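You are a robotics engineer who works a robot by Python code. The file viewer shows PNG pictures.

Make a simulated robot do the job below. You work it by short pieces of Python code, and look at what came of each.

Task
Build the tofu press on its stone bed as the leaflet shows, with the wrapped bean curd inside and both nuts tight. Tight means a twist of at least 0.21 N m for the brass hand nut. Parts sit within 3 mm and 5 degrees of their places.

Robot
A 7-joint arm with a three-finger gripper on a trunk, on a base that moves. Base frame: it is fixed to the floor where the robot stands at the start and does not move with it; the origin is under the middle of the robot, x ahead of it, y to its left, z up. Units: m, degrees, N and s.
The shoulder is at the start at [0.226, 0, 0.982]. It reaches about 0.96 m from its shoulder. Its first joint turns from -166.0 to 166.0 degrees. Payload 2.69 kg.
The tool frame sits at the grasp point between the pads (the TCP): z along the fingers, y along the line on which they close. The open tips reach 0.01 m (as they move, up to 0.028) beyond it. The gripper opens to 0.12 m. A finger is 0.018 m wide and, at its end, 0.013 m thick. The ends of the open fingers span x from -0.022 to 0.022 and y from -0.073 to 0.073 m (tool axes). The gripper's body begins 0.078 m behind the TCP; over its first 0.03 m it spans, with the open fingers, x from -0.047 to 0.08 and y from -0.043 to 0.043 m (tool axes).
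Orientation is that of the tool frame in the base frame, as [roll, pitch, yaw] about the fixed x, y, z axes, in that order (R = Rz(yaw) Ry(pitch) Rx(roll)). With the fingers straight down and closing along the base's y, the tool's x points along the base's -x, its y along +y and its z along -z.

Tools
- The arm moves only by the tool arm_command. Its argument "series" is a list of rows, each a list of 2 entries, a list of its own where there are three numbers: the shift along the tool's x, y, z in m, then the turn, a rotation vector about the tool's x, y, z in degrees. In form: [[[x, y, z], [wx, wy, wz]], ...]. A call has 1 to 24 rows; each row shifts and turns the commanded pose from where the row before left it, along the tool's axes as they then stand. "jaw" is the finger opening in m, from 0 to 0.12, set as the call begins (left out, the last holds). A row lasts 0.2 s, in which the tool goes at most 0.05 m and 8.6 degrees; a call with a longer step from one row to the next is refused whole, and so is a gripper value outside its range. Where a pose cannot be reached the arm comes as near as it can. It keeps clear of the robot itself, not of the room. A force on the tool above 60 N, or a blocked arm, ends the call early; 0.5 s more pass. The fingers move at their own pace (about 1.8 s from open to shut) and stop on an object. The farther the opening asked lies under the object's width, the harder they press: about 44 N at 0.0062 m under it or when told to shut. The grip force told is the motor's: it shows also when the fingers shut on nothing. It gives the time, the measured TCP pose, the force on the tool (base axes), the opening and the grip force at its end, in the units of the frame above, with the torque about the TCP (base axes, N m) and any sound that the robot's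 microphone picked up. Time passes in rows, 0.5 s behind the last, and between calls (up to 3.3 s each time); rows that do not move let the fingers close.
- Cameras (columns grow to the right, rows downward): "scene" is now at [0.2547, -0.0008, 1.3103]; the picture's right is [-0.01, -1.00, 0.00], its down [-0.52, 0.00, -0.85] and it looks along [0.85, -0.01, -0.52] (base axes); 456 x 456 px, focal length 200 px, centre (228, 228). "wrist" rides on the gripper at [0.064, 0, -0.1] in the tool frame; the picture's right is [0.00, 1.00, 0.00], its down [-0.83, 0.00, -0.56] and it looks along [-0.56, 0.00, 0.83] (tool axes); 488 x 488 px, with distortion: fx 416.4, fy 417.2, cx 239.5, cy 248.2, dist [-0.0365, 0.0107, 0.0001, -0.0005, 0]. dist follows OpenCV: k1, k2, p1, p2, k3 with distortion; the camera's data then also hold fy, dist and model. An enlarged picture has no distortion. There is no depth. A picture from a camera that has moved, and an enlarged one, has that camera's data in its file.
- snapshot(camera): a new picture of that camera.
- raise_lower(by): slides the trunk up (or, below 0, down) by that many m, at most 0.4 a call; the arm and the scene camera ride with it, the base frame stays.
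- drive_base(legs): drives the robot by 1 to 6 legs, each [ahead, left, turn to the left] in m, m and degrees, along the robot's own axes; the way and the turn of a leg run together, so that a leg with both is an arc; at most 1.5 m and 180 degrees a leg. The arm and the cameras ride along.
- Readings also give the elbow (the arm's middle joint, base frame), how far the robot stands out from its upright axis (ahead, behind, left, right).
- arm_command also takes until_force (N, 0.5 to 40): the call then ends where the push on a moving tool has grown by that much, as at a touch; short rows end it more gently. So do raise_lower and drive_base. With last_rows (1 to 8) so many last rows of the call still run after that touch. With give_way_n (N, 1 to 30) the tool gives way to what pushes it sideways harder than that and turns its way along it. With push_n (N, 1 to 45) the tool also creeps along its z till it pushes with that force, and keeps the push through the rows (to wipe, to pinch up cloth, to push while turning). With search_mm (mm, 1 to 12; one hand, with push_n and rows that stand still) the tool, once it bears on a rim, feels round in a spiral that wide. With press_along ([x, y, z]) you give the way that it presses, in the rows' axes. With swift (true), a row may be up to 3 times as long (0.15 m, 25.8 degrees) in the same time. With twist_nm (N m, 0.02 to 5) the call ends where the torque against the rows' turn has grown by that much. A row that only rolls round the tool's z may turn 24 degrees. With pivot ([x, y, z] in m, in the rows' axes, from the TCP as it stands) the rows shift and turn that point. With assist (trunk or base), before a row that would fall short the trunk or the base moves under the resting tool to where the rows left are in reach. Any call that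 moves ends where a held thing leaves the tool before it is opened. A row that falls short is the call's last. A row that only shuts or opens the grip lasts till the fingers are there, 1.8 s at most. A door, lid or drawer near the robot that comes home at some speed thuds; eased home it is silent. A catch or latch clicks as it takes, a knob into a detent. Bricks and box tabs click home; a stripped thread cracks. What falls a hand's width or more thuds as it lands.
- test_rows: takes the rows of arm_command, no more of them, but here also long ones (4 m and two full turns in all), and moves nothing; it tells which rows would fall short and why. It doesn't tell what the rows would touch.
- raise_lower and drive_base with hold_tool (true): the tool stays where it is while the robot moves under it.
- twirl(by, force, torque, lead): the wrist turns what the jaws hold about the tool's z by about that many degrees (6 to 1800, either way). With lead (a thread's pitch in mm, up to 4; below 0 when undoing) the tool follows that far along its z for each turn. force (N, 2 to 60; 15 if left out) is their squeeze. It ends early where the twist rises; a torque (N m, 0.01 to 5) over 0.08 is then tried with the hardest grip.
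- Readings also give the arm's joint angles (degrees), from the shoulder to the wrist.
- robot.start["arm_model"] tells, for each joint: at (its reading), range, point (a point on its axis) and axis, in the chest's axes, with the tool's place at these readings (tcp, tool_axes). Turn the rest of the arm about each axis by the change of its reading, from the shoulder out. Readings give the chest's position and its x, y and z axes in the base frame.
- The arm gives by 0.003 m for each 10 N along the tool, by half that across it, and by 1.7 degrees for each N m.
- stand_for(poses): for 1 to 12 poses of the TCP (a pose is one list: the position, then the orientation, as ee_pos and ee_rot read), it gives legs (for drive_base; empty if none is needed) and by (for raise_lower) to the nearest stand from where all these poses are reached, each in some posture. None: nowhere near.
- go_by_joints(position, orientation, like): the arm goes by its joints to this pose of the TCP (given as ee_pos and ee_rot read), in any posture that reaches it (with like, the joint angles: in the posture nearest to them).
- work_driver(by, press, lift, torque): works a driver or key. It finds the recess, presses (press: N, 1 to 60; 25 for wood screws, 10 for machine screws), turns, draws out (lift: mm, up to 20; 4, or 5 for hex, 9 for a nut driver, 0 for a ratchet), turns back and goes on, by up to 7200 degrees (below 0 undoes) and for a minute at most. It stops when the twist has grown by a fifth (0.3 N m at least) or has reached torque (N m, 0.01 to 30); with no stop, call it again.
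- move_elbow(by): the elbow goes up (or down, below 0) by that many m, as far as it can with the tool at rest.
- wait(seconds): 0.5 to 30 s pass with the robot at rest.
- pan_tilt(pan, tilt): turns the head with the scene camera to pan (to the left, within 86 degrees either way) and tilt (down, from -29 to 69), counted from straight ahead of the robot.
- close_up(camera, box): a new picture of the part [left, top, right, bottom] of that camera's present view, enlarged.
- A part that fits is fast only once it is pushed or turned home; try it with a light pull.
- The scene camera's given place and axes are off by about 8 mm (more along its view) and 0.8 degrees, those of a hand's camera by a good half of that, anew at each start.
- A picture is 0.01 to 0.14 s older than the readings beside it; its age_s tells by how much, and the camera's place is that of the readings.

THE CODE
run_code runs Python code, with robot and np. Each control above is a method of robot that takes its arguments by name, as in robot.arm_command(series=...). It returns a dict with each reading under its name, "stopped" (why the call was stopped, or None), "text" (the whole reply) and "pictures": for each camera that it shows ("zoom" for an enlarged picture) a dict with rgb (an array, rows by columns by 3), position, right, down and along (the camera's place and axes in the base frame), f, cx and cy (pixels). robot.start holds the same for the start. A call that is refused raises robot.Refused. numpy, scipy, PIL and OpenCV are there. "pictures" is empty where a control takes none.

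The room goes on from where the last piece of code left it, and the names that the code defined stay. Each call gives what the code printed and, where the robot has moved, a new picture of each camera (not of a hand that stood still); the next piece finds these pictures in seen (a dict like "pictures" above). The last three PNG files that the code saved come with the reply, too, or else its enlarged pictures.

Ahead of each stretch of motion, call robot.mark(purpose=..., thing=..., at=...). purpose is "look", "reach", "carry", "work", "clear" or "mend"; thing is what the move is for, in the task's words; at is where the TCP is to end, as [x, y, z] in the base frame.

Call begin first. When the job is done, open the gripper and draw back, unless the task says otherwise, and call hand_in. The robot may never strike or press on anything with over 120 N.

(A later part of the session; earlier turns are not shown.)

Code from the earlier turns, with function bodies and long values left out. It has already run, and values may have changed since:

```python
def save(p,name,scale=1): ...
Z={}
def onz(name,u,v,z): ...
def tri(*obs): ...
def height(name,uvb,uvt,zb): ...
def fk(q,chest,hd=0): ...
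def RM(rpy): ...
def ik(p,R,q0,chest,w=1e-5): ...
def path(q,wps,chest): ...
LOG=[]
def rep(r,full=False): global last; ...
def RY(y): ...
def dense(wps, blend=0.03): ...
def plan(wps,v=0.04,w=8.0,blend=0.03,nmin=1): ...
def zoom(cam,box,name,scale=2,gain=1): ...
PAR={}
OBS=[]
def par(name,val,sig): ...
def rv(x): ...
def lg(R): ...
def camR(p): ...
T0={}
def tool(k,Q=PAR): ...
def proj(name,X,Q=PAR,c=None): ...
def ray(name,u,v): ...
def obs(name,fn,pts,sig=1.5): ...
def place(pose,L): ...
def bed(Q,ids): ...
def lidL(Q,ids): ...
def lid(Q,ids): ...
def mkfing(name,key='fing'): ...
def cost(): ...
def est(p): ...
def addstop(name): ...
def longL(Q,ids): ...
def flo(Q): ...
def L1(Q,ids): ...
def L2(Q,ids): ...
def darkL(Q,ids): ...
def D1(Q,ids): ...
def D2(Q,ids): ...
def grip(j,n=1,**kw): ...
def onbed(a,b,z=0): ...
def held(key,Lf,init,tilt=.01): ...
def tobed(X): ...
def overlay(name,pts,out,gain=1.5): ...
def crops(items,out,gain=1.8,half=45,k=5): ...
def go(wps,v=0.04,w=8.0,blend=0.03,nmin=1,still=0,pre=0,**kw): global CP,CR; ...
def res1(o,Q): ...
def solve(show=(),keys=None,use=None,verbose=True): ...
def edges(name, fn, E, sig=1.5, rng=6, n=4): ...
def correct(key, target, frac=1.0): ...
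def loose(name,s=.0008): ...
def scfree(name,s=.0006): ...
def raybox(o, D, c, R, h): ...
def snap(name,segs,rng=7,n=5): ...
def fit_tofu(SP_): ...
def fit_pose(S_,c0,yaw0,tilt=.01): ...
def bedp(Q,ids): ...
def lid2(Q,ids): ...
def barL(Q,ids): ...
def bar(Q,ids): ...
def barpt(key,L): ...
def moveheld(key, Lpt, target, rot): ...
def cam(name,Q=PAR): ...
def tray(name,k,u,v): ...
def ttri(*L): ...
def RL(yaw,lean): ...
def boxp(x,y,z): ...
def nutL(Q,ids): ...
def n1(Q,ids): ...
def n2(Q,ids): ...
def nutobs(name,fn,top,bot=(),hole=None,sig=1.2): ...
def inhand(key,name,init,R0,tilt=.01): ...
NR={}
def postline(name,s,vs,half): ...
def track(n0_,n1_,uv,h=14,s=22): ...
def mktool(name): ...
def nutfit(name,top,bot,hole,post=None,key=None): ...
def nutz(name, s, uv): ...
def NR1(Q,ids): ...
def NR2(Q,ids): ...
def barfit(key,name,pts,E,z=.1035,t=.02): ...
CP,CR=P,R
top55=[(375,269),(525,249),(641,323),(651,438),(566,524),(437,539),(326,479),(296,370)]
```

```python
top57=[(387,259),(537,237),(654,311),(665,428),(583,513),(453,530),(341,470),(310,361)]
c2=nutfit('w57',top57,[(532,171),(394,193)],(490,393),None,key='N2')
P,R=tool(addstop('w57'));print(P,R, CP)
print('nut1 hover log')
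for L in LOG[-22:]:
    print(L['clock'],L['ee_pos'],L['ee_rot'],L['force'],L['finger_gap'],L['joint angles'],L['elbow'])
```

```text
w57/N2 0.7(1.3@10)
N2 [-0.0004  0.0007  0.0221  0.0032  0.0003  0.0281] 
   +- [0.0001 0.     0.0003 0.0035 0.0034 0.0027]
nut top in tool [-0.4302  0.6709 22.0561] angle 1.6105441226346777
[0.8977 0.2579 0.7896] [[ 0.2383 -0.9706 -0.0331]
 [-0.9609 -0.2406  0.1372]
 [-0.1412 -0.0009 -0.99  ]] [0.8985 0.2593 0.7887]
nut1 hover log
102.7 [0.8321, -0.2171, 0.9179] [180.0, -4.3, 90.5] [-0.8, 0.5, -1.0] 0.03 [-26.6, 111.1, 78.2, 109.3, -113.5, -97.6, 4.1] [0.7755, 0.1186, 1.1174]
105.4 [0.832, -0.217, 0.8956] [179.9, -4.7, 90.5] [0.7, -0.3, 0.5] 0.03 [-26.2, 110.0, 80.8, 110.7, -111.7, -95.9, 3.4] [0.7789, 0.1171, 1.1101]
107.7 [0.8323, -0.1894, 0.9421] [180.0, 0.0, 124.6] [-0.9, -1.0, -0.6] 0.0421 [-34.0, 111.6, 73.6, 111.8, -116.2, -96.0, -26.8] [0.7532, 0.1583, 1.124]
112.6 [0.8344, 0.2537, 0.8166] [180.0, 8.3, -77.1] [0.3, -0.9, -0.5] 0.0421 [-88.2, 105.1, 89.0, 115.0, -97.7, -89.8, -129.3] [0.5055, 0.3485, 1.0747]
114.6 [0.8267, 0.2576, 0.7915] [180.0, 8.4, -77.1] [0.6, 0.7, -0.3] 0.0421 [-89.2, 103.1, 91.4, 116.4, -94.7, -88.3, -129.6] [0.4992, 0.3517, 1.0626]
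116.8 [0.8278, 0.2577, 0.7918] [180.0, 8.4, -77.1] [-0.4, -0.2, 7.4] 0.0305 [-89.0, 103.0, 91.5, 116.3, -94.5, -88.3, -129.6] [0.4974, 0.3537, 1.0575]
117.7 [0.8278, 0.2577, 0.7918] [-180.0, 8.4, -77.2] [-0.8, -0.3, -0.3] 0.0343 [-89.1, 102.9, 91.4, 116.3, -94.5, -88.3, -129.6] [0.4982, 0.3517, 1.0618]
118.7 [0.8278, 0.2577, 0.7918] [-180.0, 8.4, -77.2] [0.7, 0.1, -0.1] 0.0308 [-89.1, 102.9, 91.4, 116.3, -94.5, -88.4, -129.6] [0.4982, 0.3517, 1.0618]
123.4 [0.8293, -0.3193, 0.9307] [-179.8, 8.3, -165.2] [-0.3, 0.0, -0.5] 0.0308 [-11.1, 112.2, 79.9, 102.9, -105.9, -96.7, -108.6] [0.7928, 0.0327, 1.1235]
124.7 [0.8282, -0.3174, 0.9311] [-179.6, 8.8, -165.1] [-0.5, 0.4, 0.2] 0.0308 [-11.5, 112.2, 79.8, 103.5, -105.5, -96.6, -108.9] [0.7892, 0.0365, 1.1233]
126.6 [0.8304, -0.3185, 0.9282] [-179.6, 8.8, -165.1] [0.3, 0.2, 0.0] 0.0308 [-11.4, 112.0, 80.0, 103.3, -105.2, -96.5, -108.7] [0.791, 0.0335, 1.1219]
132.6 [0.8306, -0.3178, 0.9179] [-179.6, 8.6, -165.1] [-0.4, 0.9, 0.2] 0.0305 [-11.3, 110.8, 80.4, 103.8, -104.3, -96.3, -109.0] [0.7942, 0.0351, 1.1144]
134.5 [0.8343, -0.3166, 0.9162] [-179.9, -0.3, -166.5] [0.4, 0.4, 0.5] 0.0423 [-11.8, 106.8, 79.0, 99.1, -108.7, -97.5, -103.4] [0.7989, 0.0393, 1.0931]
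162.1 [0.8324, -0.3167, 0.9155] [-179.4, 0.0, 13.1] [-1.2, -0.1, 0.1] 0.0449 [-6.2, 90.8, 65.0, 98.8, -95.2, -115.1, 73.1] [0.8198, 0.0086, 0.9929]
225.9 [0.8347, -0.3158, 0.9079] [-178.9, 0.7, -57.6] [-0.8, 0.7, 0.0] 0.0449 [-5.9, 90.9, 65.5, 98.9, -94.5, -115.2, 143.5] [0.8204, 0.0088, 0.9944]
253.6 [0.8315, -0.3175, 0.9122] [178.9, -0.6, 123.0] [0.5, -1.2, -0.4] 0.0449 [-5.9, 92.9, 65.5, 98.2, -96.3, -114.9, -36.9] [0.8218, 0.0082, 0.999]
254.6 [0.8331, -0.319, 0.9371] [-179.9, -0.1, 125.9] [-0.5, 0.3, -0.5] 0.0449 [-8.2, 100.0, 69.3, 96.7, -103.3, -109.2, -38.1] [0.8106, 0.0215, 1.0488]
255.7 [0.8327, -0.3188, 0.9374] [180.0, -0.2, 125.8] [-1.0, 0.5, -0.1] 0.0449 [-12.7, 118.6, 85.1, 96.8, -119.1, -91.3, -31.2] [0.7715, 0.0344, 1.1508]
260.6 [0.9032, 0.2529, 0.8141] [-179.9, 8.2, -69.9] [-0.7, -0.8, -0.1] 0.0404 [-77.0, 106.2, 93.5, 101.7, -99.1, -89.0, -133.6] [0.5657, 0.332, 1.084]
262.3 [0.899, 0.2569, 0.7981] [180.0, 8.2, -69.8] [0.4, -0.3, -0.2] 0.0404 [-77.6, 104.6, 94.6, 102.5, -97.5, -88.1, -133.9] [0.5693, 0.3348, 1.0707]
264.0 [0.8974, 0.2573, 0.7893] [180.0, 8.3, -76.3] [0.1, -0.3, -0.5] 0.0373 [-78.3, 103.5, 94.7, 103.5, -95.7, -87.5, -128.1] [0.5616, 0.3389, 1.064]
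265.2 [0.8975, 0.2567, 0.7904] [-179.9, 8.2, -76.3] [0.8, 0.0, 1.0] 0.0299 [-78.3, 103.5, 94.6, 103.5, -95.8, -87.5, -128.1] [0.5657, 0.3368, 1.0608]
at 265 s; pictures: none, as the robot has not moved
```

```python
Rt=rv([0,0,np.radians(-88)])@CR
tipL=onbed(0,.102,.1192);print(tipL)
H2=tipL+[0,0,.0115+.0055]-Rt@c2;print(H2)
wps=[(CP+[.003,-.016,.07],CR),(np.array([.86,.12,.953]),rv([0,0,np.radians(-40)])@CR),(H2+[0,.012,.022],Rt),(H2,Rt)]
rows,poses=plan(wps,0.04,8.0,0.03,1);print(len(rows))
for p,R in poses: print(np.round(p,3))
t=robot.test_rows(series=rows[:24]);print(t['text'])
```

```text
[ 0.8309 -0.1126  0.8932]
[ 0.8278 -0.1142  0.932 ]
15
[0.899 0.256 0.804]
[0.9   0.249 0.834]
[0.897 0.23  0.868]
[0.888 0.204 0.888]
[0.88  0.18  0.907]
[0.872 0.156 0.925]
[0.864 0.13  0.943]
[0.857 0.101 0.953]
[0.852 0.066 0.953]
[0.847 0.029 0.953]
[ 0.842 -0.007  0.954]
[ 0.836 -0.043  0.954]
[ 0.831 -0.079  0.954]
[ 0.828 -0.107  0.946]
[ 0.828 -0.114  0.932]
every row is in reach
at 265 s; pictures: scene, wrist
```

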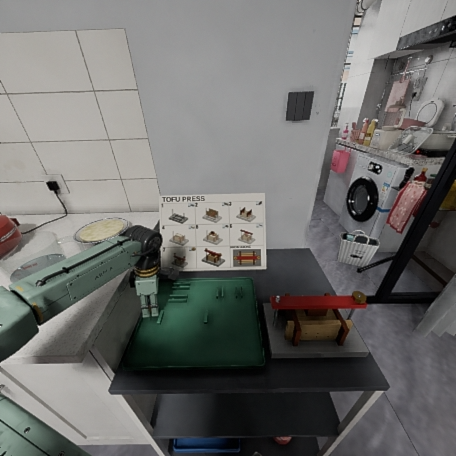

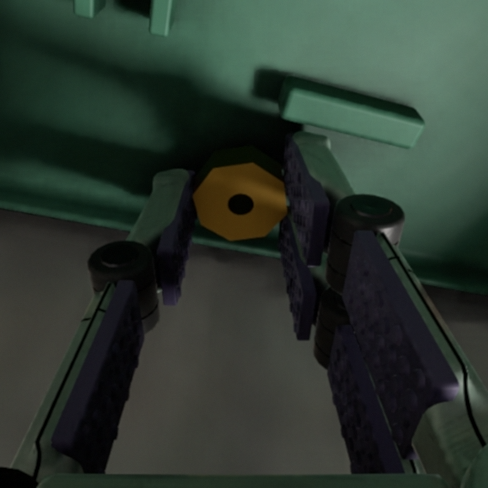

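```python
H2=H2+[0,0,.001]
wps=[(CP+[.002,-.010,.07],CR),(np.array([.86,.12,.953]),rv([0,0,np.radians(-40)])@CR),(H2+[0,.012,.022],Rt),(H2,Rt)]
robot.mark(purpose='carry',thing='second brass hand nut',at=[float(x) for x in H2-[0,0,.013]])
r=go(wps,v=.04,w=8.0,still=1)
zoom('wrist',[0,0,488,488],'w58f',gain=1.3);zoom('wrist',[110,100,370,360],'w58',gain=1.4);zoom('scene',[266,265,376,375],'s58',scale=2.2,gain=1.4)
```

```text
t 268.8 pos [0.8236, -0.1167, 0.9328] rot [-180.0, 7.8, -164.1] F [0.1, 0.4, 0.0] T [0.03, 0.0, -0.02] gap 0.0299 43.9 elb [0.7074, 0.225, 1.1201] q [-47.2, 110.6, 69.2, 123.7, -110.8, -95.6, -96.5]  
rows 16 err mm [-4.1635 -2.4608 -0.1702] deg [-0.055   0.1923 -0.1   ] chest [0.3595, 0.0012, 0.9822]
{"joints allow a turn about the tool's z of": [270.0, -80.0]}
at 269 s; pictures: scene, wrist, w58f.png, w58.png, s58.png
```

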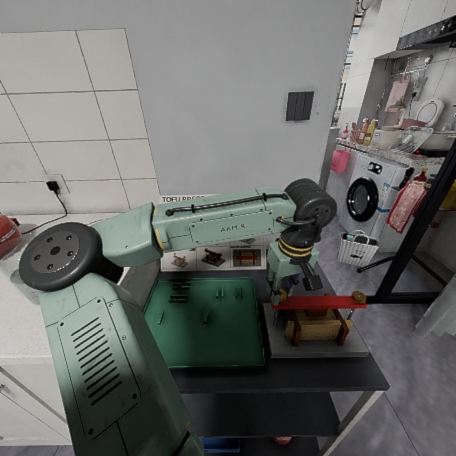

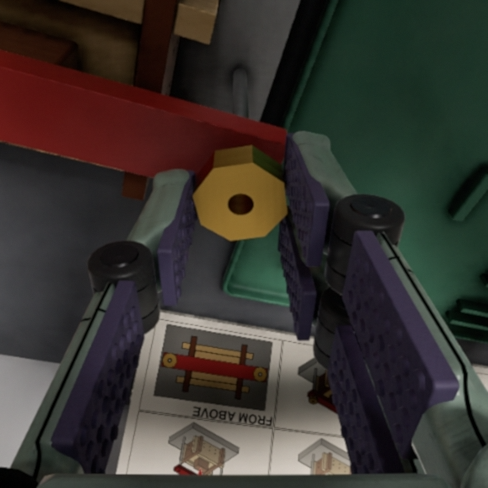

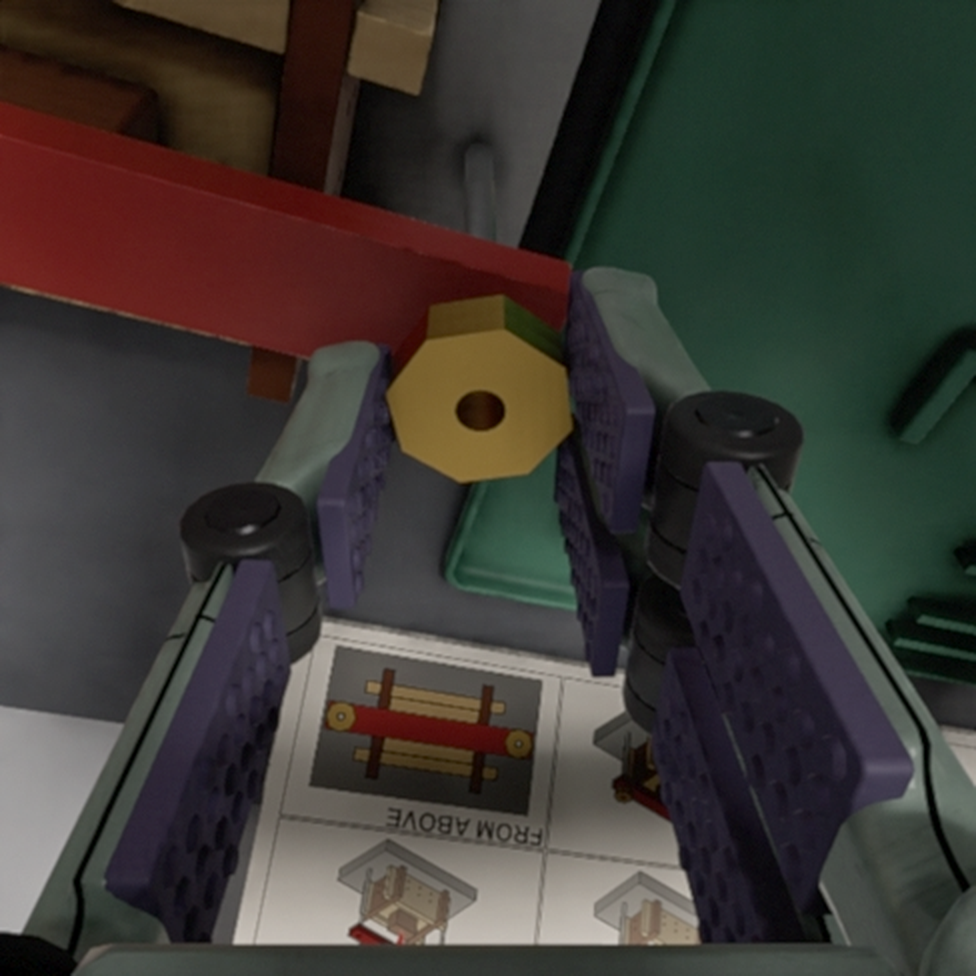

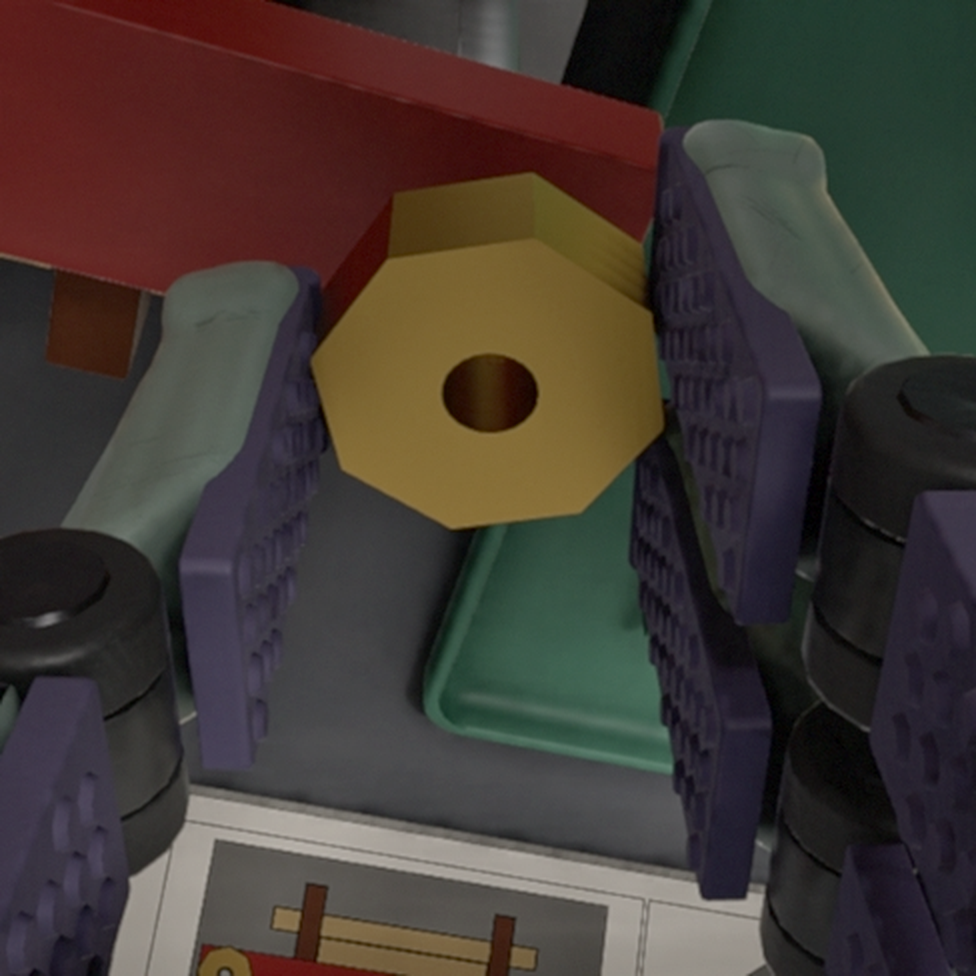

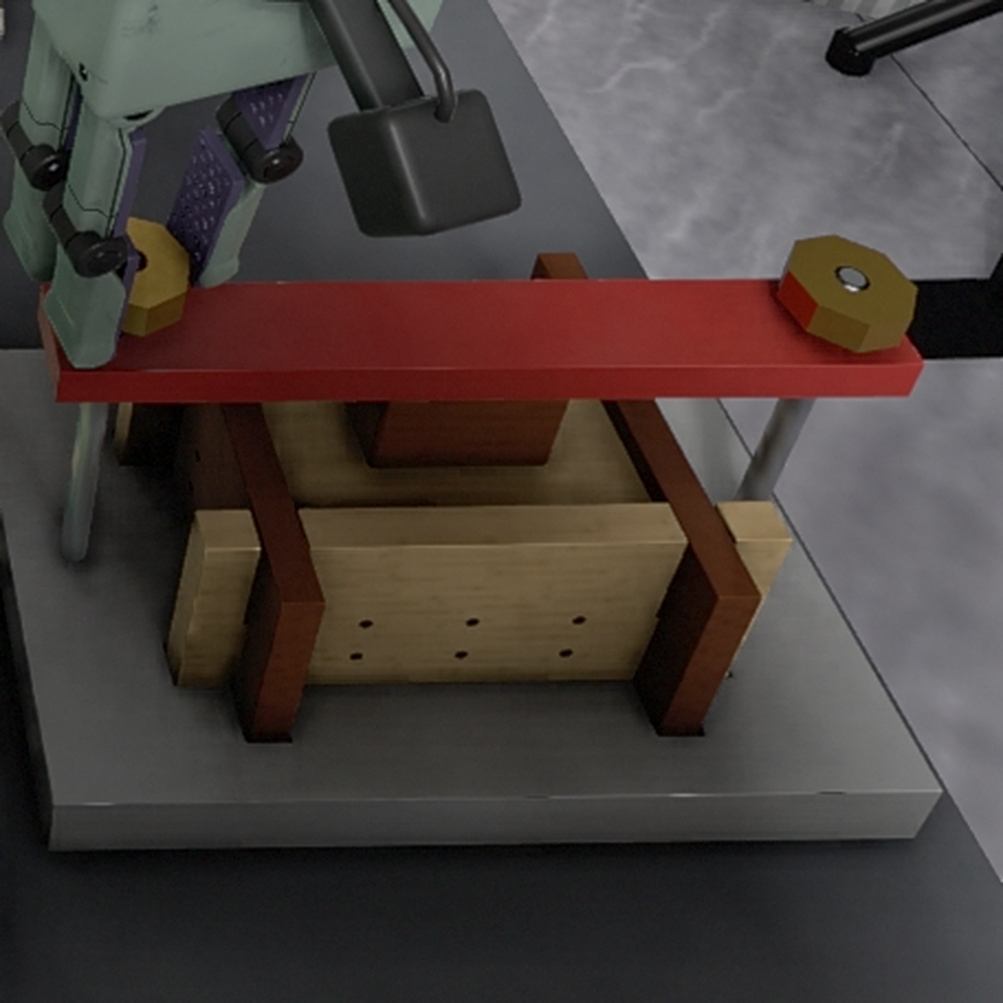

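```python
k=loose('w58f',.003);print(k,tool(k))
pts=[[-.0297,.0796,.064],[-.0417,.0796,.064],[.0575,.0513,.064],[.0575,.0637,.064],[0,.102,0],[0,.102,.06],[0,.102,.1192],[-.0297,.0637,.064],[-.0297,.0513,.064]]
print(proj('w58f',bedp(PAR,pts)))
```

```text
st70 (array([ 0.8249, -0.1152,  0.9326]), array([[-0.9521, -0.2758,  0.1323],
       [-0.2733,  0.9612,  0.0371],
       [-0.1374, -0.0008, -0.9905]]))
[[417.4343  85.4106]
 [431.0021  23.5161]
 [243.6984 386.3181]
 [289.2773 396.6261]
 [479.7622 148.5099]
 [480.364  235.0138]
 [481.2997 369.5018]
 [342.6552  62.5924]
 [282.5101  44.2397]]
at 269 s; pictures: none, as the robot has not moved
```

```python
n0=len(OBS)
obs('w58f',bedp,[([-.0297,.0796,.064],(419,95)),([.0575,.0513,.064],(248,394)),([.0575,.0637,.064],(290,402)),([-.0417,.0796,.064],(433,31))],2.5)
solve([k],keys=[k],use=OBS[n0:])
edges('w58f',bedp,[([-.0297,.0637,.064],[-.0297,.0796,.064],(362,78),(410,92)),
 ([-.0417,.0796,.064],[-.0297,.0796,.064],(431,42),(422,86)),
 ([-.0575,.0513,.064],[.0575,.0513,.064],(289,10),(271,165)),
 ([-.0297,0,.064],[-.0297,.0513,.064],(130,8),(275,48)),
 ([.0575,.0513,.064],[.0575,.0637,.064],(254,395),(285,401)),
 ([-.0575,.0513,.064],[.0575,.0513,.064],(252,355),(248,388)),
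 ],rng=5,n=2)
postline('w58f',1,[180,200,225],14)
solve([k],keys=[k],use=OBS[n0:])
P,R=tool(k);print('tool',P,'read',last['ee_pos'],'cmd',CP)
print('nut top - post tip',(P+R@c2-tipL)*1e3)
fnN=inhand('N2b','w58',c2,NR['N2'],tilt=.004);PAR['N2b'][:]=PAR['N2'];
print(proj('w58',fnN(PAR,[('t',i) for i in range(8)]+[('h',0)])))
print('axis',R@NR['N2']@rv(PAR['N2'][3:])@[0,0,1])
print(proj('s58',fnN(PAR,[('t',i) for i in range(8)]+[('h',0)]+[('b',i) for i in range(8)])))
print(proj('s58',bedp(PAR,[[0,.102,0],[0,.102,.1192],[0,-.102,.1192],[-.0417,.0796,.064],[-.0297,.0796,.064],[-.0575,.0637,.064],[-.0575,.0513,.064]])))
```

```text
w58f/bedp 0.5(0.9@1)
st70 [-0.0012 -0.0008 -0.0009 -0.      0.     -0.0002] 
   +- [0.0006 0.0003 0.0012 0.0015 0.0015 0.0015]
  edge [-0.0297, 0.0637, 0.064] [-0.0297, 0.0796, 0.064] [1.75, 2.0]
  edge [-0.0417, 0.0796, 0.064] [-0.0297, 0.0796, 0.064] [-0.25, 0.0]
  edge [-0.0575, 0.0513, 0.064] [0.0575, 0.0513, 0.064] [1.5, 3.75]
  edge [-0.0297, 0, 0.064] [-0.0297, 0.0513, 0.064] [1.5, 1.75]
  edge [0.0575, 0.0513, 0.064] [0.0575, 0.0637, 0.064] [1.0, 1.0]
  edge [-0.0575, 0.0513, 0.064] [0.0575, 0.0513, 0.064] [-2.0, -1.75]
  post 180 481.50186589608177 [465.2519 493.7519]
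  post 200 481.7149348282132 [468.2149 491.7149]
  post 225 481.98127230063824 [471.2313 496.2313]
w58f/bedp 0.6(1.1@3); w58f/e_bedp 0.9(2.2@2); w58f/bedp 1.7(2.3@1)
st70 [-0.0015 -0.0008 -0.0009  0.0005  0.     -0.0009] 
   +- [0.0003 0.0002 0.0006 0.0015 0.0015 0.0014]
tool [ 0.8234 -0.116   0.9318] read [0.8236, -0.1167, 0.9328] cmd [ 0.8278 -0.1142  0.933 ]
nut top - post tip [-4.401  -1.8145 16.776 ]
[[309.6533 360.7129]
 [341.9957 470.4966]
 [452.6124 529.3306]
 [581.7568 512.785 ]
 [666.2172 427.2393]
 [653.2058 312.0235]
 [536.004  237.3782]
 [387.4572 259.4014]
 [491.1053 394.5676]]
axis [0.0005 0.     1.    ]
[[187.6829 258.5839]
 [157.7847 226.3941]
 [111.6352 215.5072]
 [ 74.7419 231.4892]
 [ 67.9087 266.0033]
 [ 96.6591 299.7114]
 [145.029  311.8068]
 [183.0695 294.3055]
 [127.858  262.2898]
 [182.5246 287.3376]
 [153.0716 254.9704]
 [107.4875 244.0005]
 [ 70.986  260.047 ]
 [ 64.1579 294.7283]
 [ 92.4863 328.6023]
 [140.2354 340.7732]
 [177.8609 323.2189]]
[[ 72.4446 550.7937]
 [111.4833 291.1808]
 [852.1433 276.6556]
 [205.9779 550.0925]
 [194.7778 509.9982]
 [281.433  604.4329]
 [328.25   603.6216]]
at 269 s; pictures: none, as the robot has not moved
```

```python
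seen_st=set()
for n,p in Z.items():
    if 'cmd' in p and p['st'] not in seen_st:
        seen_st.add(p['st']);kk='st%d'%p['st']
        L=LOG[p['st']-1]
        print(n,p['st'],L['clock'],np.round(p['cmd'][0],4),'read-cmd',np.round((p['ee'][0]-p['cmd'][0])*1e3,1),'fit-cmd',np.round((tool(kk)[0]-p['cmd'][0])*1e3,1) if kk in T0 else '')
```

```text
w2 1 2.0 [ 0.5625 -0.4164  0.9722] read-cmd [ 0.2 -0.4 -0.4] fit-cmd [ 0.  -0.  -0.3]
w3 2 4.1 [ 0.69  -0.2    0.972] read-cmd [-0.9 -1.2 -0.3] fit-cmd [-0.7  0.2 -0. ]
w4f 3 6.2 [ 0.8   -0.03   0.972] read-cmd [ 1.  -1.1 -0.6] fit-cmd [-0.2  0.5  0.6]
w5f 4 8.4 [0.9379 0.1844 0.895 ] read-cmd [0.4 0.5 2. ] fit-cmd [0.3 0.5 1.8]
w6f 6 11.0 [0.9379 0.186  0.8225] read-cmd [ 0.5 -0.1  1.1] fit-cmd [0.3 0.1 1. ]
w7f 7 14.6 [ 0.868  -0.2141  0.8477] read-cmd [ 1.3 -0.8  0.8] fit-cmd [ 0.5 -0.6  0. ]
s9 8 16.3 [ 0.8683 -0.2146  0.8421] read-cmd [0. 0. 0.] fit-cmd [-0.6  1.1 -0.5]
s10 9 18.1 [ 0.8673 -0.2147  0.8387] read-cmd [0. 0. 0.] fit-cmd [ 0.1  1.  -1.1]
w10f 11 22.9 [0.9936 0.187  0.8228] read-cmd [ 2.  -0.9 -1.4] fit-cmd [ 0.5 -1.1 -1.5]
w11f 13 27.9 [ 0.796  -0.216   0.8453] read-cmd [ 1.2 -1.4  0.9] fit-cmd [-0.  -0.6 -0.2]
w12f 14 30.4 [ 0.7958 -0.2152  0.8345] read-cmd [ 0.5 -1.1 -0.8] fit-cmd 
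w13f 16 35.2 [ 0.962  -0.0182  0.8226] read-cmd [ 2.5 -1.4 -2.6] fit-cmd [ 1.9 -0.5 -3.2]
w14f 18 39.0 [ 0.8347 -0.2719  0.9086] read-cmd [-1.8 -0.6  3.8] fit-cmd [-2.7  0.3  2.7]
w15f 19 41.5 [ 0.8378 -0.272   0.8707] read-cmd [-0.6 -0.3  3.9] fit-cmd [-1.   0.7  2.9]
w16f 20 42.2 [ 0.8364 -0.2722  0.8697] read-cmd [0.  0.2 4.3] fit-cmd [-0.9  0.9  2.8]
w17f 21 45.4 [ 0.8351 -0.2721  0.835 ] read-cmd [ 0.2 -1.8 -0.3] fit-cmd 
w18f 23 50.2 [0.9617 0.0468 0.8229] read-cmd [2.2 0.2 2.7] fit-cmd [1.3 1.1 1.5]
w19f 25 53.7 [ 0.8329 -0.1563  0.911 ] read-cmd [ 0.1  0.2 -1.7] fit-cmd [-0.1  0.7 -2.3]
w20f 26 56.3 [ 0.8331 -0.1566  0.8765] read-cmd [ 0.4 -1.5 -1.7] fit-cmd [ 0.2 -0.6 -1.8]
w21f 27 59.5 [ 0.833  -0.1563  0.8365] read-cmd [ 0.2 -1.   0.5] fit-cmd 
w22f 29 64.2 [0.8637 0.1507 0.865 ] read-cmd [ 1.5 -0.3 -0.9] fit-cmd [-0.6 -0.1 -1.6]
w23f 31 66.5 [0.8636 0.1507 0.8162] read-cmd [1.4 1.4 2.5] fit-cmd [0.5 1.1 1.2]
w24f 32 70.5 [ 0.8322 -0.2133  0.9079] read-cmd [ 0.9 -1.4  2.8] fit-cmd [1.1 0.8 1.1]
w25f 33 73.1 [ 0.8322 -0.213   0.8662] read-cmd [-1.9 -1.2 -0.2] fit-cmd [-2.2 -0.6 -0.3]
w26f 34 73.7 [ 0.8318 -0.2132  0.8666] read-cmd [ 1.8 -2.5  1.1] fit-cmd 
w27 35 75.4 [ 0.8318 -0.2132  0.93  ] read-cmd [ 0.6 -3.5  0. ] fit-cmd [ 0.  -1.6 -0.3]
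w28f 36 78.9 [ 0.8342 -0.0155  0.8097] read-cmd [3.1 0.3 2.2] fit-cmd [ 2.3 -0.3 -0.1]
w29f 37 80.4 [ 0.7953 -0.0165  0.8101] read-cmd [0.8 1.1 1. ] fit-cmd [-0.2  1.   0.8]
w30f 39 85.5 [ 0.8322 -0.2143  0.8997] read-cmd [ 1.  -0.1  2. ] fit-cmd [0.4 0.7 1. ]
w31f 40 87.8 [ 0.8316 -0.2155  0.8755] read-cmd [0. 0. 0.] fit-cmd [0.5 1.  0.6]
w32f 41 89.2 [ 0.8321 -0.2145  0.93  ] read-cmd [ 0.5 -0.5  0.8] fit-cmd [-0.3  0.8  0.1]
w33f 42 92.1 [0.7822 0.1515 0.82  ] read-cmd [ 3.5 -1.9 -0.1] fit-cmd [ 2.4 -0.8 -1.7]
w34f 43 93.1 [0.7822 0.1514 0.7862] read-cmd [0.1 0.8 2.1] fit-cmd [-0.8  1.3  1. ]
w35f 45 97.5 [ 0.8321 -0.2144  0.9324] read-cmd [ 1.2 -2.1  1.2] fit-cmd [ 0.8 -1.2  0.7]
w36f 46 99.6 [ 0.8318 -0.2135  0.9139] read-cmd [0. 0. 0.] fit-cmd [-0.2  0.1 -0. ]
w37f 47 101.1 [ 0.8325 -0.2159  0.9228] read-cmd [-0.2 -0.   0.1] fit-cmd [-0.5  1.  -0. ]
w38f 48 102.7 [ 0.8322 -0.2158  0.919 ] read-cmd [-0.1 -1.3 -1.1] fit-cmd 
w39f 49 105.4 [ 0.832  -0.217   0.8956] read-cmd [0. 0. 0.] fit-cmd [-0.   0.1 -0.1]
w40f 51 112.6 [0.83   0.2543 0.8168] read-cmd [ 4.4 -0.6 -0.2] fit-cmd [ 4.2  0.2 -1.7]
w41 52 114.6 [0.8281 0.2582 0.7887] read-cmd [-1.4 -0.6  2.8] fit-cmd [-0.5 -0.2  2.2]
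w42 53 116.8 [0.8283 0.2582 0.7882] read-cmd [-0.5 -0.5  3.6] fit-cmd 
w43 55 118.7 [0.8283 0.2582 0.7882] read-cmd [-0.5 -0.5  3.6] fit-cmd [-0.4 -0.2  2.3]
w44f 56 123.4 [ 0.8292 -0.3186  0.9322] read-cmd [ 0.1 -0.7 -1.5] fit-cmd [-1.7 -0.8 -1.5]
w45f 57 124.7 [ 0.8282 -0.3174  0.9311] read-cmd [0. 0. 0.] fit-cmd [-0.8 -0.1 -0.2]
w46f 58 126.6 [ 0.8304 -0.3185  0.9282] read-cmd [0. 0. 0.] fit-cmd [-1.   0.9  1.1]
w47f 59 132.6 [ 0.8294 -0.3176  0.9293] read-cmd [  1.2  -0.2 -11.4] fit-cmd [ 0.5 -0.2 -9.8]
w48f 60 134.5 [ 0.8333 -0.3166  0.9165] read-cmd [ 1.   0.  -0.3] fit-cmd [ 0.3 -0.2 -0.6]
w49 61 162.1 [ 0.8324 -0.3167  0.9155] read-cmd [0. 0. 0.] fit-cmd [ 0.   0.3 -0.7]
w50 62 225.9 [ 0.8347 -0.3158  0.9079] read-cmd [0. 0. 0.] fit-cmd [-0.7 -0.5 -0.3]
w51 63 253.6 [ 0.8315 -0.3175  0.9122] read-cmd [0. 0. 0.] fit-cmd [ 0.   0.1 -0.4]
w52f 65 255.7 [ 0.8314 -0.3168  0.94  ] read-cmd [ 1.3 -2.  -2.6] fit-cmd 
w53 66 260.6 [0.9004 0.2547 0.816 ] read-cmd [ 2.8 -1.8 -1.9] fit-cmd [ 2.8 -0.5 -2.7]
w54 67 262.3 [0.899  0.2569 0.7981] read-cmd [0. 0. 0.] fit-cmd [ 0.1 -0.  -1.5]
w55 68 264.0 [0.8985 0.2593 0.7887] read-cmd [-1.1 -2.   0.6] fit-cmd [-0.8 -0.8  0.4]
w57 69 265.2 [0.8985 0.2593 0.7887] read-cmd [-1.  -2.6  1.7] fit-cmd [-0.8 -1.4  1. ]
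w58f 70 268.8 [ 0.8278 -0.1142  0.933 ] read-cmd [-4.2 -2.5 -0.2] fit-cmd [-4.4 -1.8 -1.2]
at 269 s; pictures: none, as the robot has not moved
```

```python
r=go([(CP+[.0025,.001,-.002],CR)],v=.002,nmin=4,still=1)
zoom('wrist',[0,0,488,488],'w59f',gain=1.3);zoom('scene',[266,265,376,375],'s59',scale=2.2,gain=1.4)
EL=[([-.0297,.0637,.064],[-.0297,.0796,.064],(362,78),(410,92)),
 ([-.0417,.0796,.064],[-.0297,.0796,.064],(431,42),(422,86)),
 ([-.0575,.0513,.064],[.0575,.0513,.064],(289,10),(271,165)),
 ([-.0297,0,.064],[-.0297,.0513,.064],(130,8),(275,48)),
 ([.0575,.0513,.064],[.0575,.0637,.064],(254,395),(285,401)),
 ([-.0575,.0513,.064],[.0575,.0513,.064],(252,355),(248,388))]
print('by reading: nut top - tip',(np.array(r['ee_pos'])+[-.0002,.0007,-.001]+RM(r['ee_rot'])@c2-tipL)*1e3)
```

```text
t 270.0 pos [0.8287, -0.1155, 0.9322] rot [-180.0, 7.8, -164.1] F [-0.5, -0.7, -0.5] T [-0.02, -0.01, -0.04] gap 0.0299 43.6 elb [0.7047, 0.2248, 1.1251] q [-47.4, 111.0, 69.9, 123.1, -110.7, -95.0, -95.6]  
rows 5 err mm [-1.5635 -2.2608  1.2298] deg [-0.055   0.1923 -0.1   ] chest [0.3595, 0.0013, 0.9821]
{"joints allow a turn about the tool's z of": [270.0, -80.0]}
by reading: nut top - tip [ 0.6662 -0.5872 16.2177]
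at 270 s; pictures: scene, wrist, w59f.png, s59.png
```

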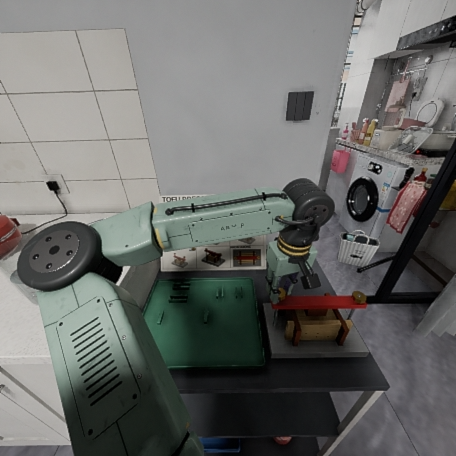

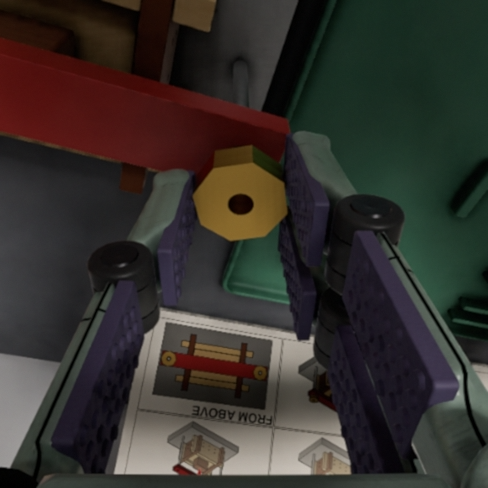

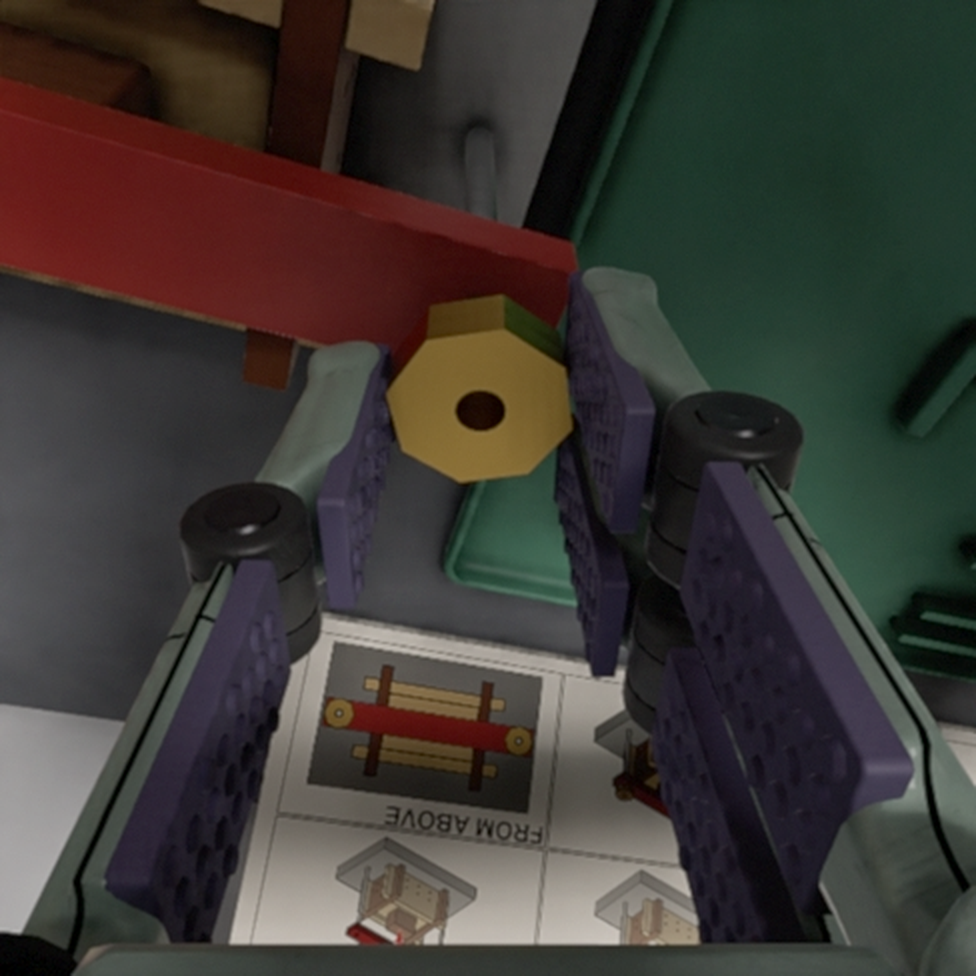

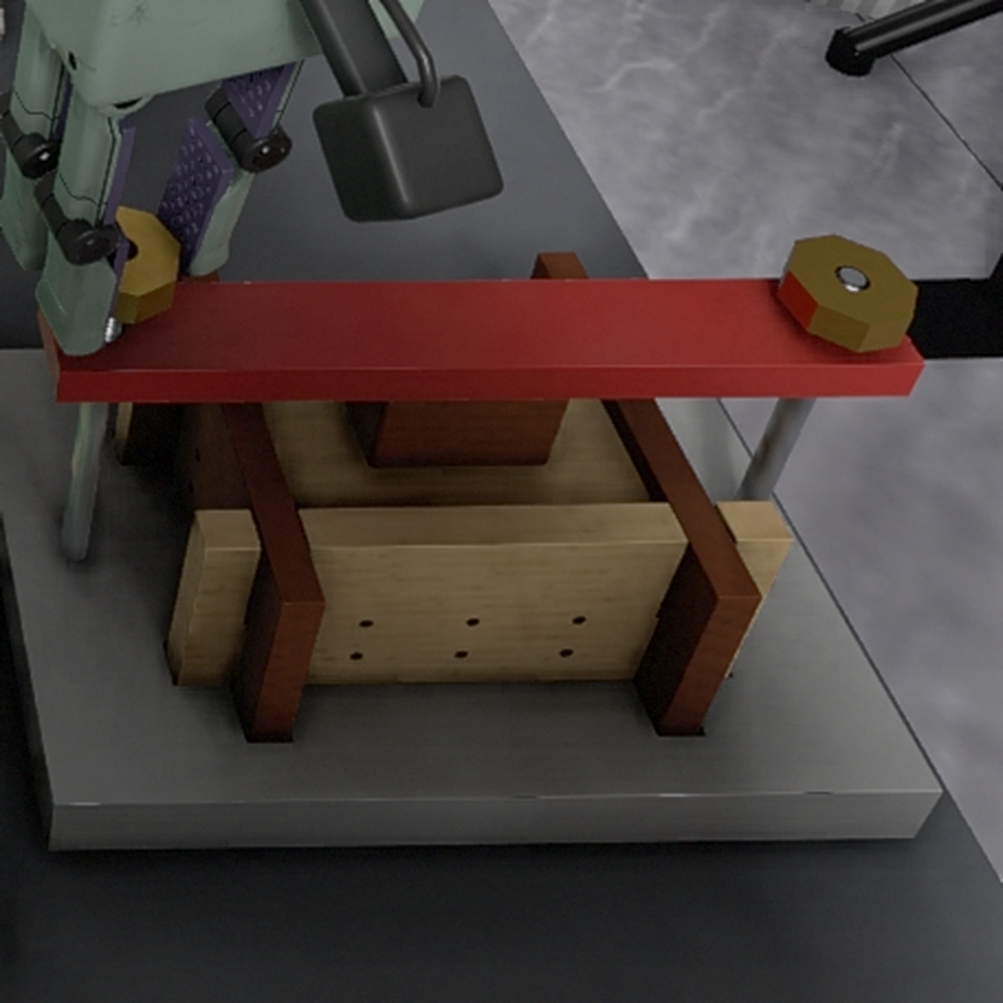

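```python
k=loose('w59f',.003);n0=len(OBS)
obs('w59f',bedp,[([-.0297,.0796,.064],(420,69)),([.0575,.0513,.064],(243,380)),([.0575,.0637,.064],(286,389)),([-.0417,.0796,.064],(434,4))],2.5)
solve([k],keys=[k],use=OBS[n0:])
edges('w59f',bedp,[([-.0297,.0637,.064],[-.0297,.0796,.064],(362,53),(410,66)),
 ([-.0417,.0796,.064],[-.0297,.0796,.064],(432,17),(423,60)),
 ([-.0575,.0513,.064],[.0575,.0513,.064],(283,10),(268,140)),
 ([-.0297,0,.064],[-.0297,.0513,.064],(215,9),(275,26)),
 ([.0575,.0513,.064],[.0575,.0637,.064],(249,382),(280,388)),
 ([-.0575,.0513,.064],[.0575,.0513,.064],(248,338),(244,374)),
 ],rng=5,n=2)
postline('w59f',1,[160,180,203],14)
solve([k],keys=[k],use=OBS[n0:])
P,R=tool(k);print('tool',P,'read',last['ee_pos'],'cmd',CP)
print('nut top - post tip',(P+R@c2-tipL)*1e3)
```

```text
w59f/bedp 0.4(0.9@2)
st71 [-0.0004 -0.0007 -0.0012 -0.      0.      0.0001] 
   +- [0.0005 0.0003 0.0012 0.0015 0.0015 0.0015]
  edge [-0.0297, 0.0637, 0.064] [-0.0297, 0.0796, 0.064] [2.75, 3.0]
  edge [-0.0417, 0.0796, 0.064] [-0.0297, 0.0796, 0.064] [0.5, 0.25]
  edge [-0.0575, 0.0513, 0.064] [0.0575, 0.0513, 0.064] [2.5, 4.25]
  edge [-0.0297, 0, 0.064] [-0.0297, 0.0513, 0.064] [3.0, 3.0]
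  edge [0.0575, 0.0513, 0.064] [0.0575, 0.0637, 0.064] [2.0, 1.75]
  edge [-0.0575, 0.0513, 0.064] [0.0575, 0.0513, 0.064] [-1.25, -1.25]
  post 160 482.5390386628493 [465.289 494.289]
  post 180 482.8251166552466 [466.5751 503.3251]
  post 203 483.15547511470254 [471.1555 496.4055]
w59f/bedp 0.7(1.1@2); w59f/e_bedp 0.9(2.4@2); w59f/bedp 2.1(2.5@0)
st71 [-0.0007 -0.0007 -0.0017  0.0001 -0.0004 -0.0011] 
   +- [0.0003 0.0002 0.0006 0.0015 0.0015 0.0014]
tool [ 0.8285 -0.1148  0.9299] read [0.8287, -0.1155, 0.9322] cmd [ 0.8303 -0.1132  0.931 ]
nut top - post tip [ 0.6958 -0.6085 14.9432]
at 270 s; pictures: none, as the robot has not moved
```

```python
r=go([(CP+[-.0012,.0001,-.003],CR),(CP+[-.0012,.0001,-.015],CR)],v=.002,blend=.001,until_force=3)
print(r['text'])
zoom('wrist',[0,0,488,488],'w60f',gain=1.3);zoom('wrist',[110,100,370,360],'w60',gain=1.4);zoom('scene',[266,265,376,375],'s60',scale=2.2,gain=1.4)
print('by reading: nut top - tip',(np.array(r['ee_pos'])+[-.0002,.0007,-.0015]+RM(r['ee_rot'])@c2-tipL)*1e3)
```

```text
t 271.4 pos [0.8285, -0.1145, 0.929] rot [-180.0, 7.8, -164.1] F [0.8, 0.5, 1.5] T [-0.02, -0.02, 0.03] gap 0.0299 44.3 elb [0.7082, 0.2237, 1.1214] q [-47.5, 110.8, 70.0, 123.5, -110.5, -94.9, -95.9] STOP stopped in row 4: the force on the tool changed by as much as was asked; the commanded pose now lies on the row's line, as far along as the tool got
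rows 10 err mm [0. 0. 0.] deg [-0.055   0.1923 -0.1   ] chest [0.3594, 0.0013, 0.9821]
{"joints allow a turn about the tool's z of": [270.0, -80.0]}
clock: 271.4
ee_pos: [0.8285, -0.1145, 0.929]
ee_rot: [-180.0, 7.8, -164.1]
force: [0.8, 0.5, 1.5]
wrist_torque: [-0.02, -0.02, 0.03]
finger_gap: 0.0299
grip_force: 44.3
joint angles: [-47.5, 110.8, 70.0, 123.5, -110.5, -94.9, -95.9]
elbow: [0.7082, 0.2237, 1.1214]
joints allow a turn about the tool's z of: [270.0, -80.0]
trunk travel left (down, up): [-0.559, 0.054]
robot x, y, heading: [0.2346, 0.0046, 0.2]
stands out: [0.631, 0.306, 0.306, 0.306]
chest position: [0.3594, 0.0013, 0.9821]
chest axes: [[1.0, 0.003, 0.0], [-0.003, 1.0, 0.0], [0.0, 0.0, 1.0]]
head pan, tilt: [-0.5, 31.6]
stopped in row 4: the force on the tool changed by as much as was asked; the commanded pose now lies on the row's line, as far along as the tool got
by reading: nut top - tip [ 0.4662  0.4128 12.5177]
at 271 s; pictures: scene, wrist, w60f.png, w60.png, s60.png
```

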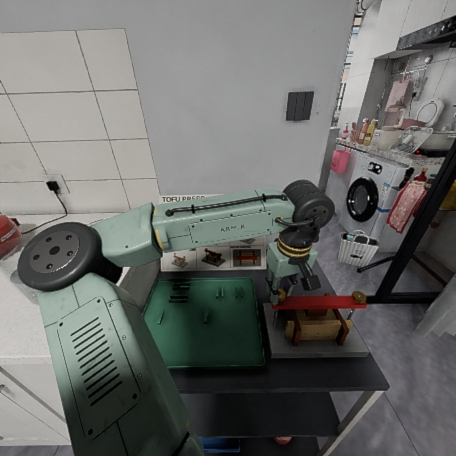

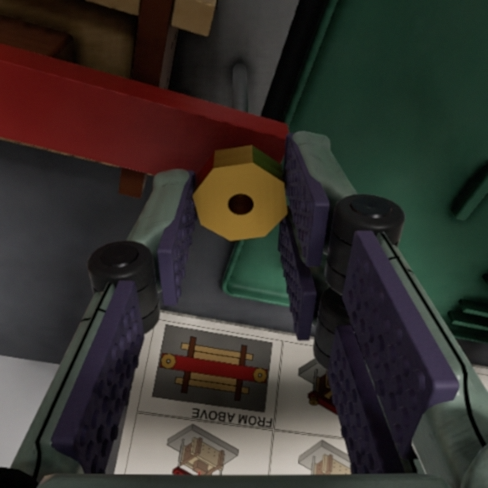

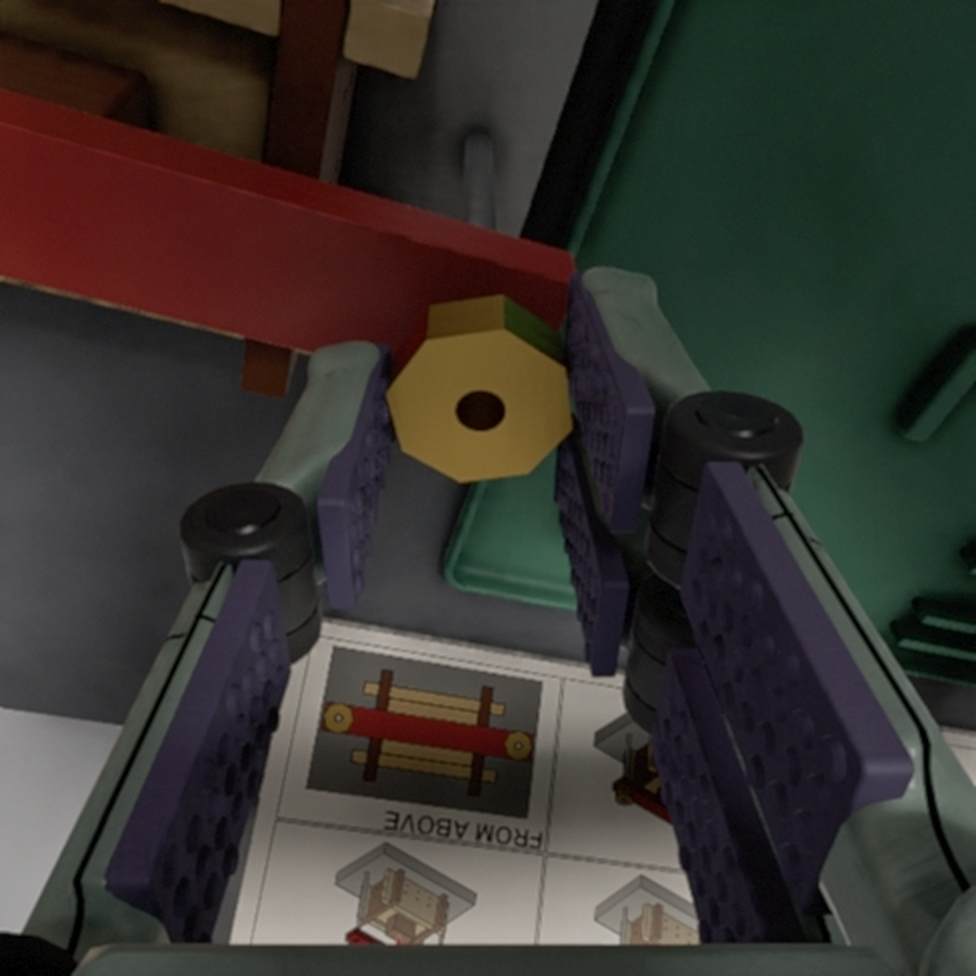

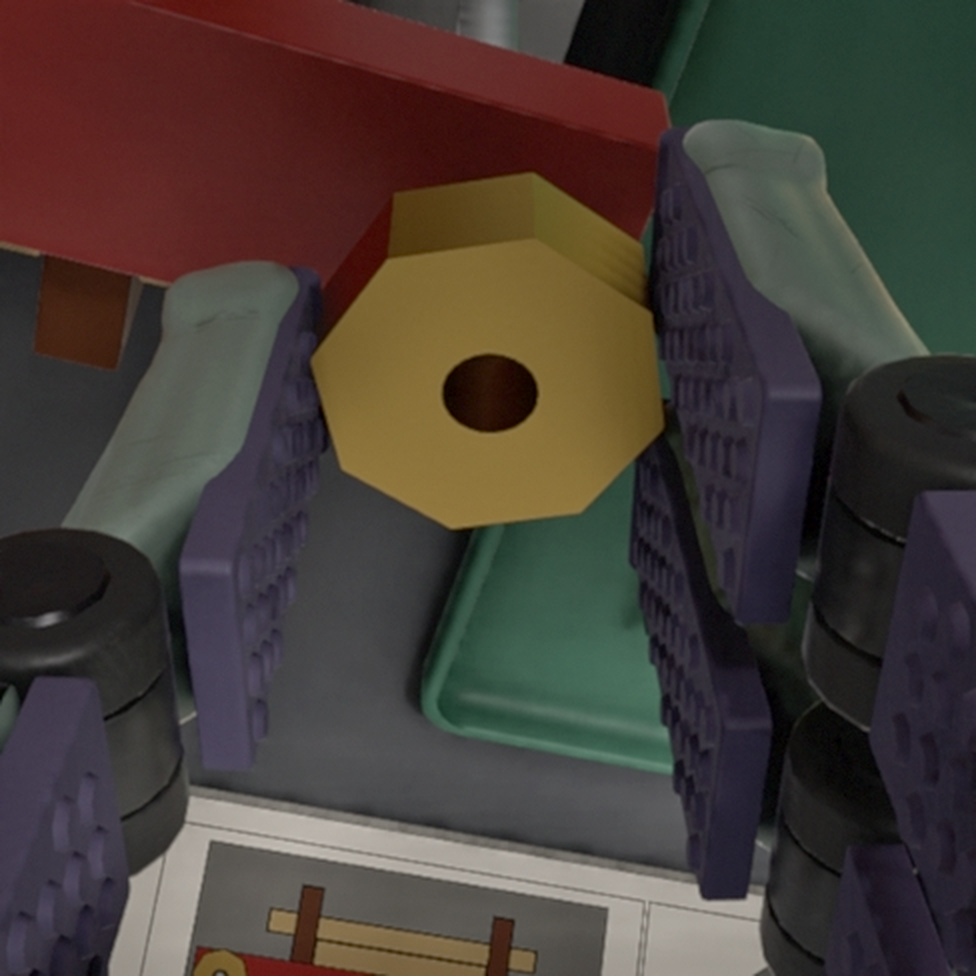

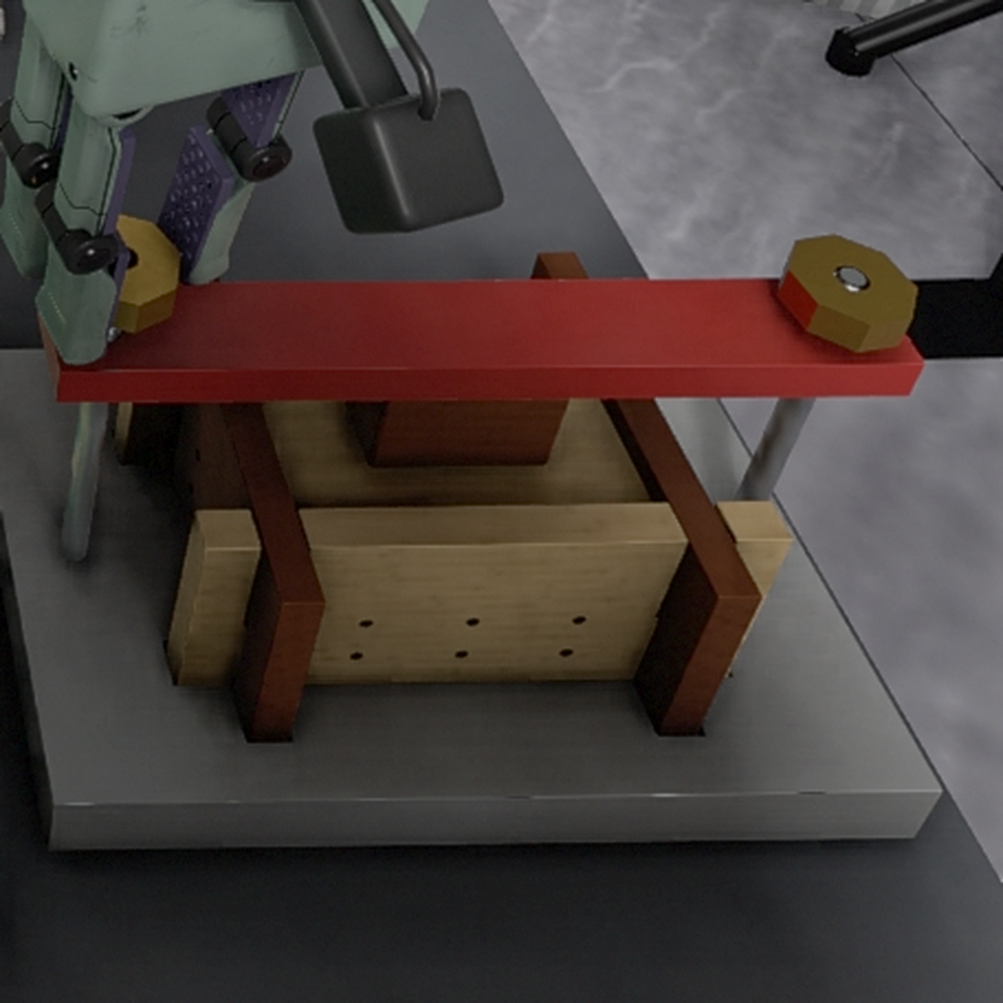

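```python
r=robot.arm_command(series=[[[0,0,0],[0,0,0]]]*3,push_n=5,search_mm=2.5,press_along=(CR.T@[0,0,-1]).tolist())
rep(r,True)
zoom('wrist',[0,0,488,488],'w61f',gain=1.3);zoom('wrist',[110,100,370,360],'w61',gain=1.4);zoom('scene',[266,265,376,375],'s61',scale=2.2,gain=1.4)
print('by reading: nut top - tip',(np.array(r['ee_pos'])+[-.0002,.0007,-.0015]+RM(r['ee_rot'])@c2-tipL)*1e3)
```

```text
clock: 275.7
ee_pos: [0.8307, -0.1143, 0.9193]
ee_rot: [-179.8, 8.0, -164.1]
force: [-0.2, -0.1, 0.7]
mean force: [0.66, 0.26, 2.42]
wrist_torque: [-0.01, -0.06, 0.0]
finger_gap: 0.0299
grip_force: 43.6
joint angles: [-47.5, 109.8, 71.2, 124.3, -108.9, -94.1, -96.2]
elbow: [0.711, 0.2237, 1.1104]
joints allow a turn about the tool's z of: [270.0, -80.0]
the tool went since the first touch: [0.002, 0.0008, -0.0113]
trunk travel left (down, up): [-0.559, 0.054]
robot x, y, heading: [0.2345, 0.0046, 0.2]
stands out: [0.633, 0.306, 0.306, 0.306]
chest position: [0.3594, 0.0013, 0.982]
chest axes: [[1.0, 0.0029, 0.0], [-0.0029, 1.0, 0.0], [0.0, 0.0, 1.0]]
head pan, tilt: [-0.5, 31.6]
stopped in row 3: it sank and bears again, or is held from two sides; the commanded pose is now the measured one
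by reading: nut top - tip [2.7607 0.5596 2.8276]
at 276 s; pictures: scene, wrist, w61f.png, w61.png, s61.png
```

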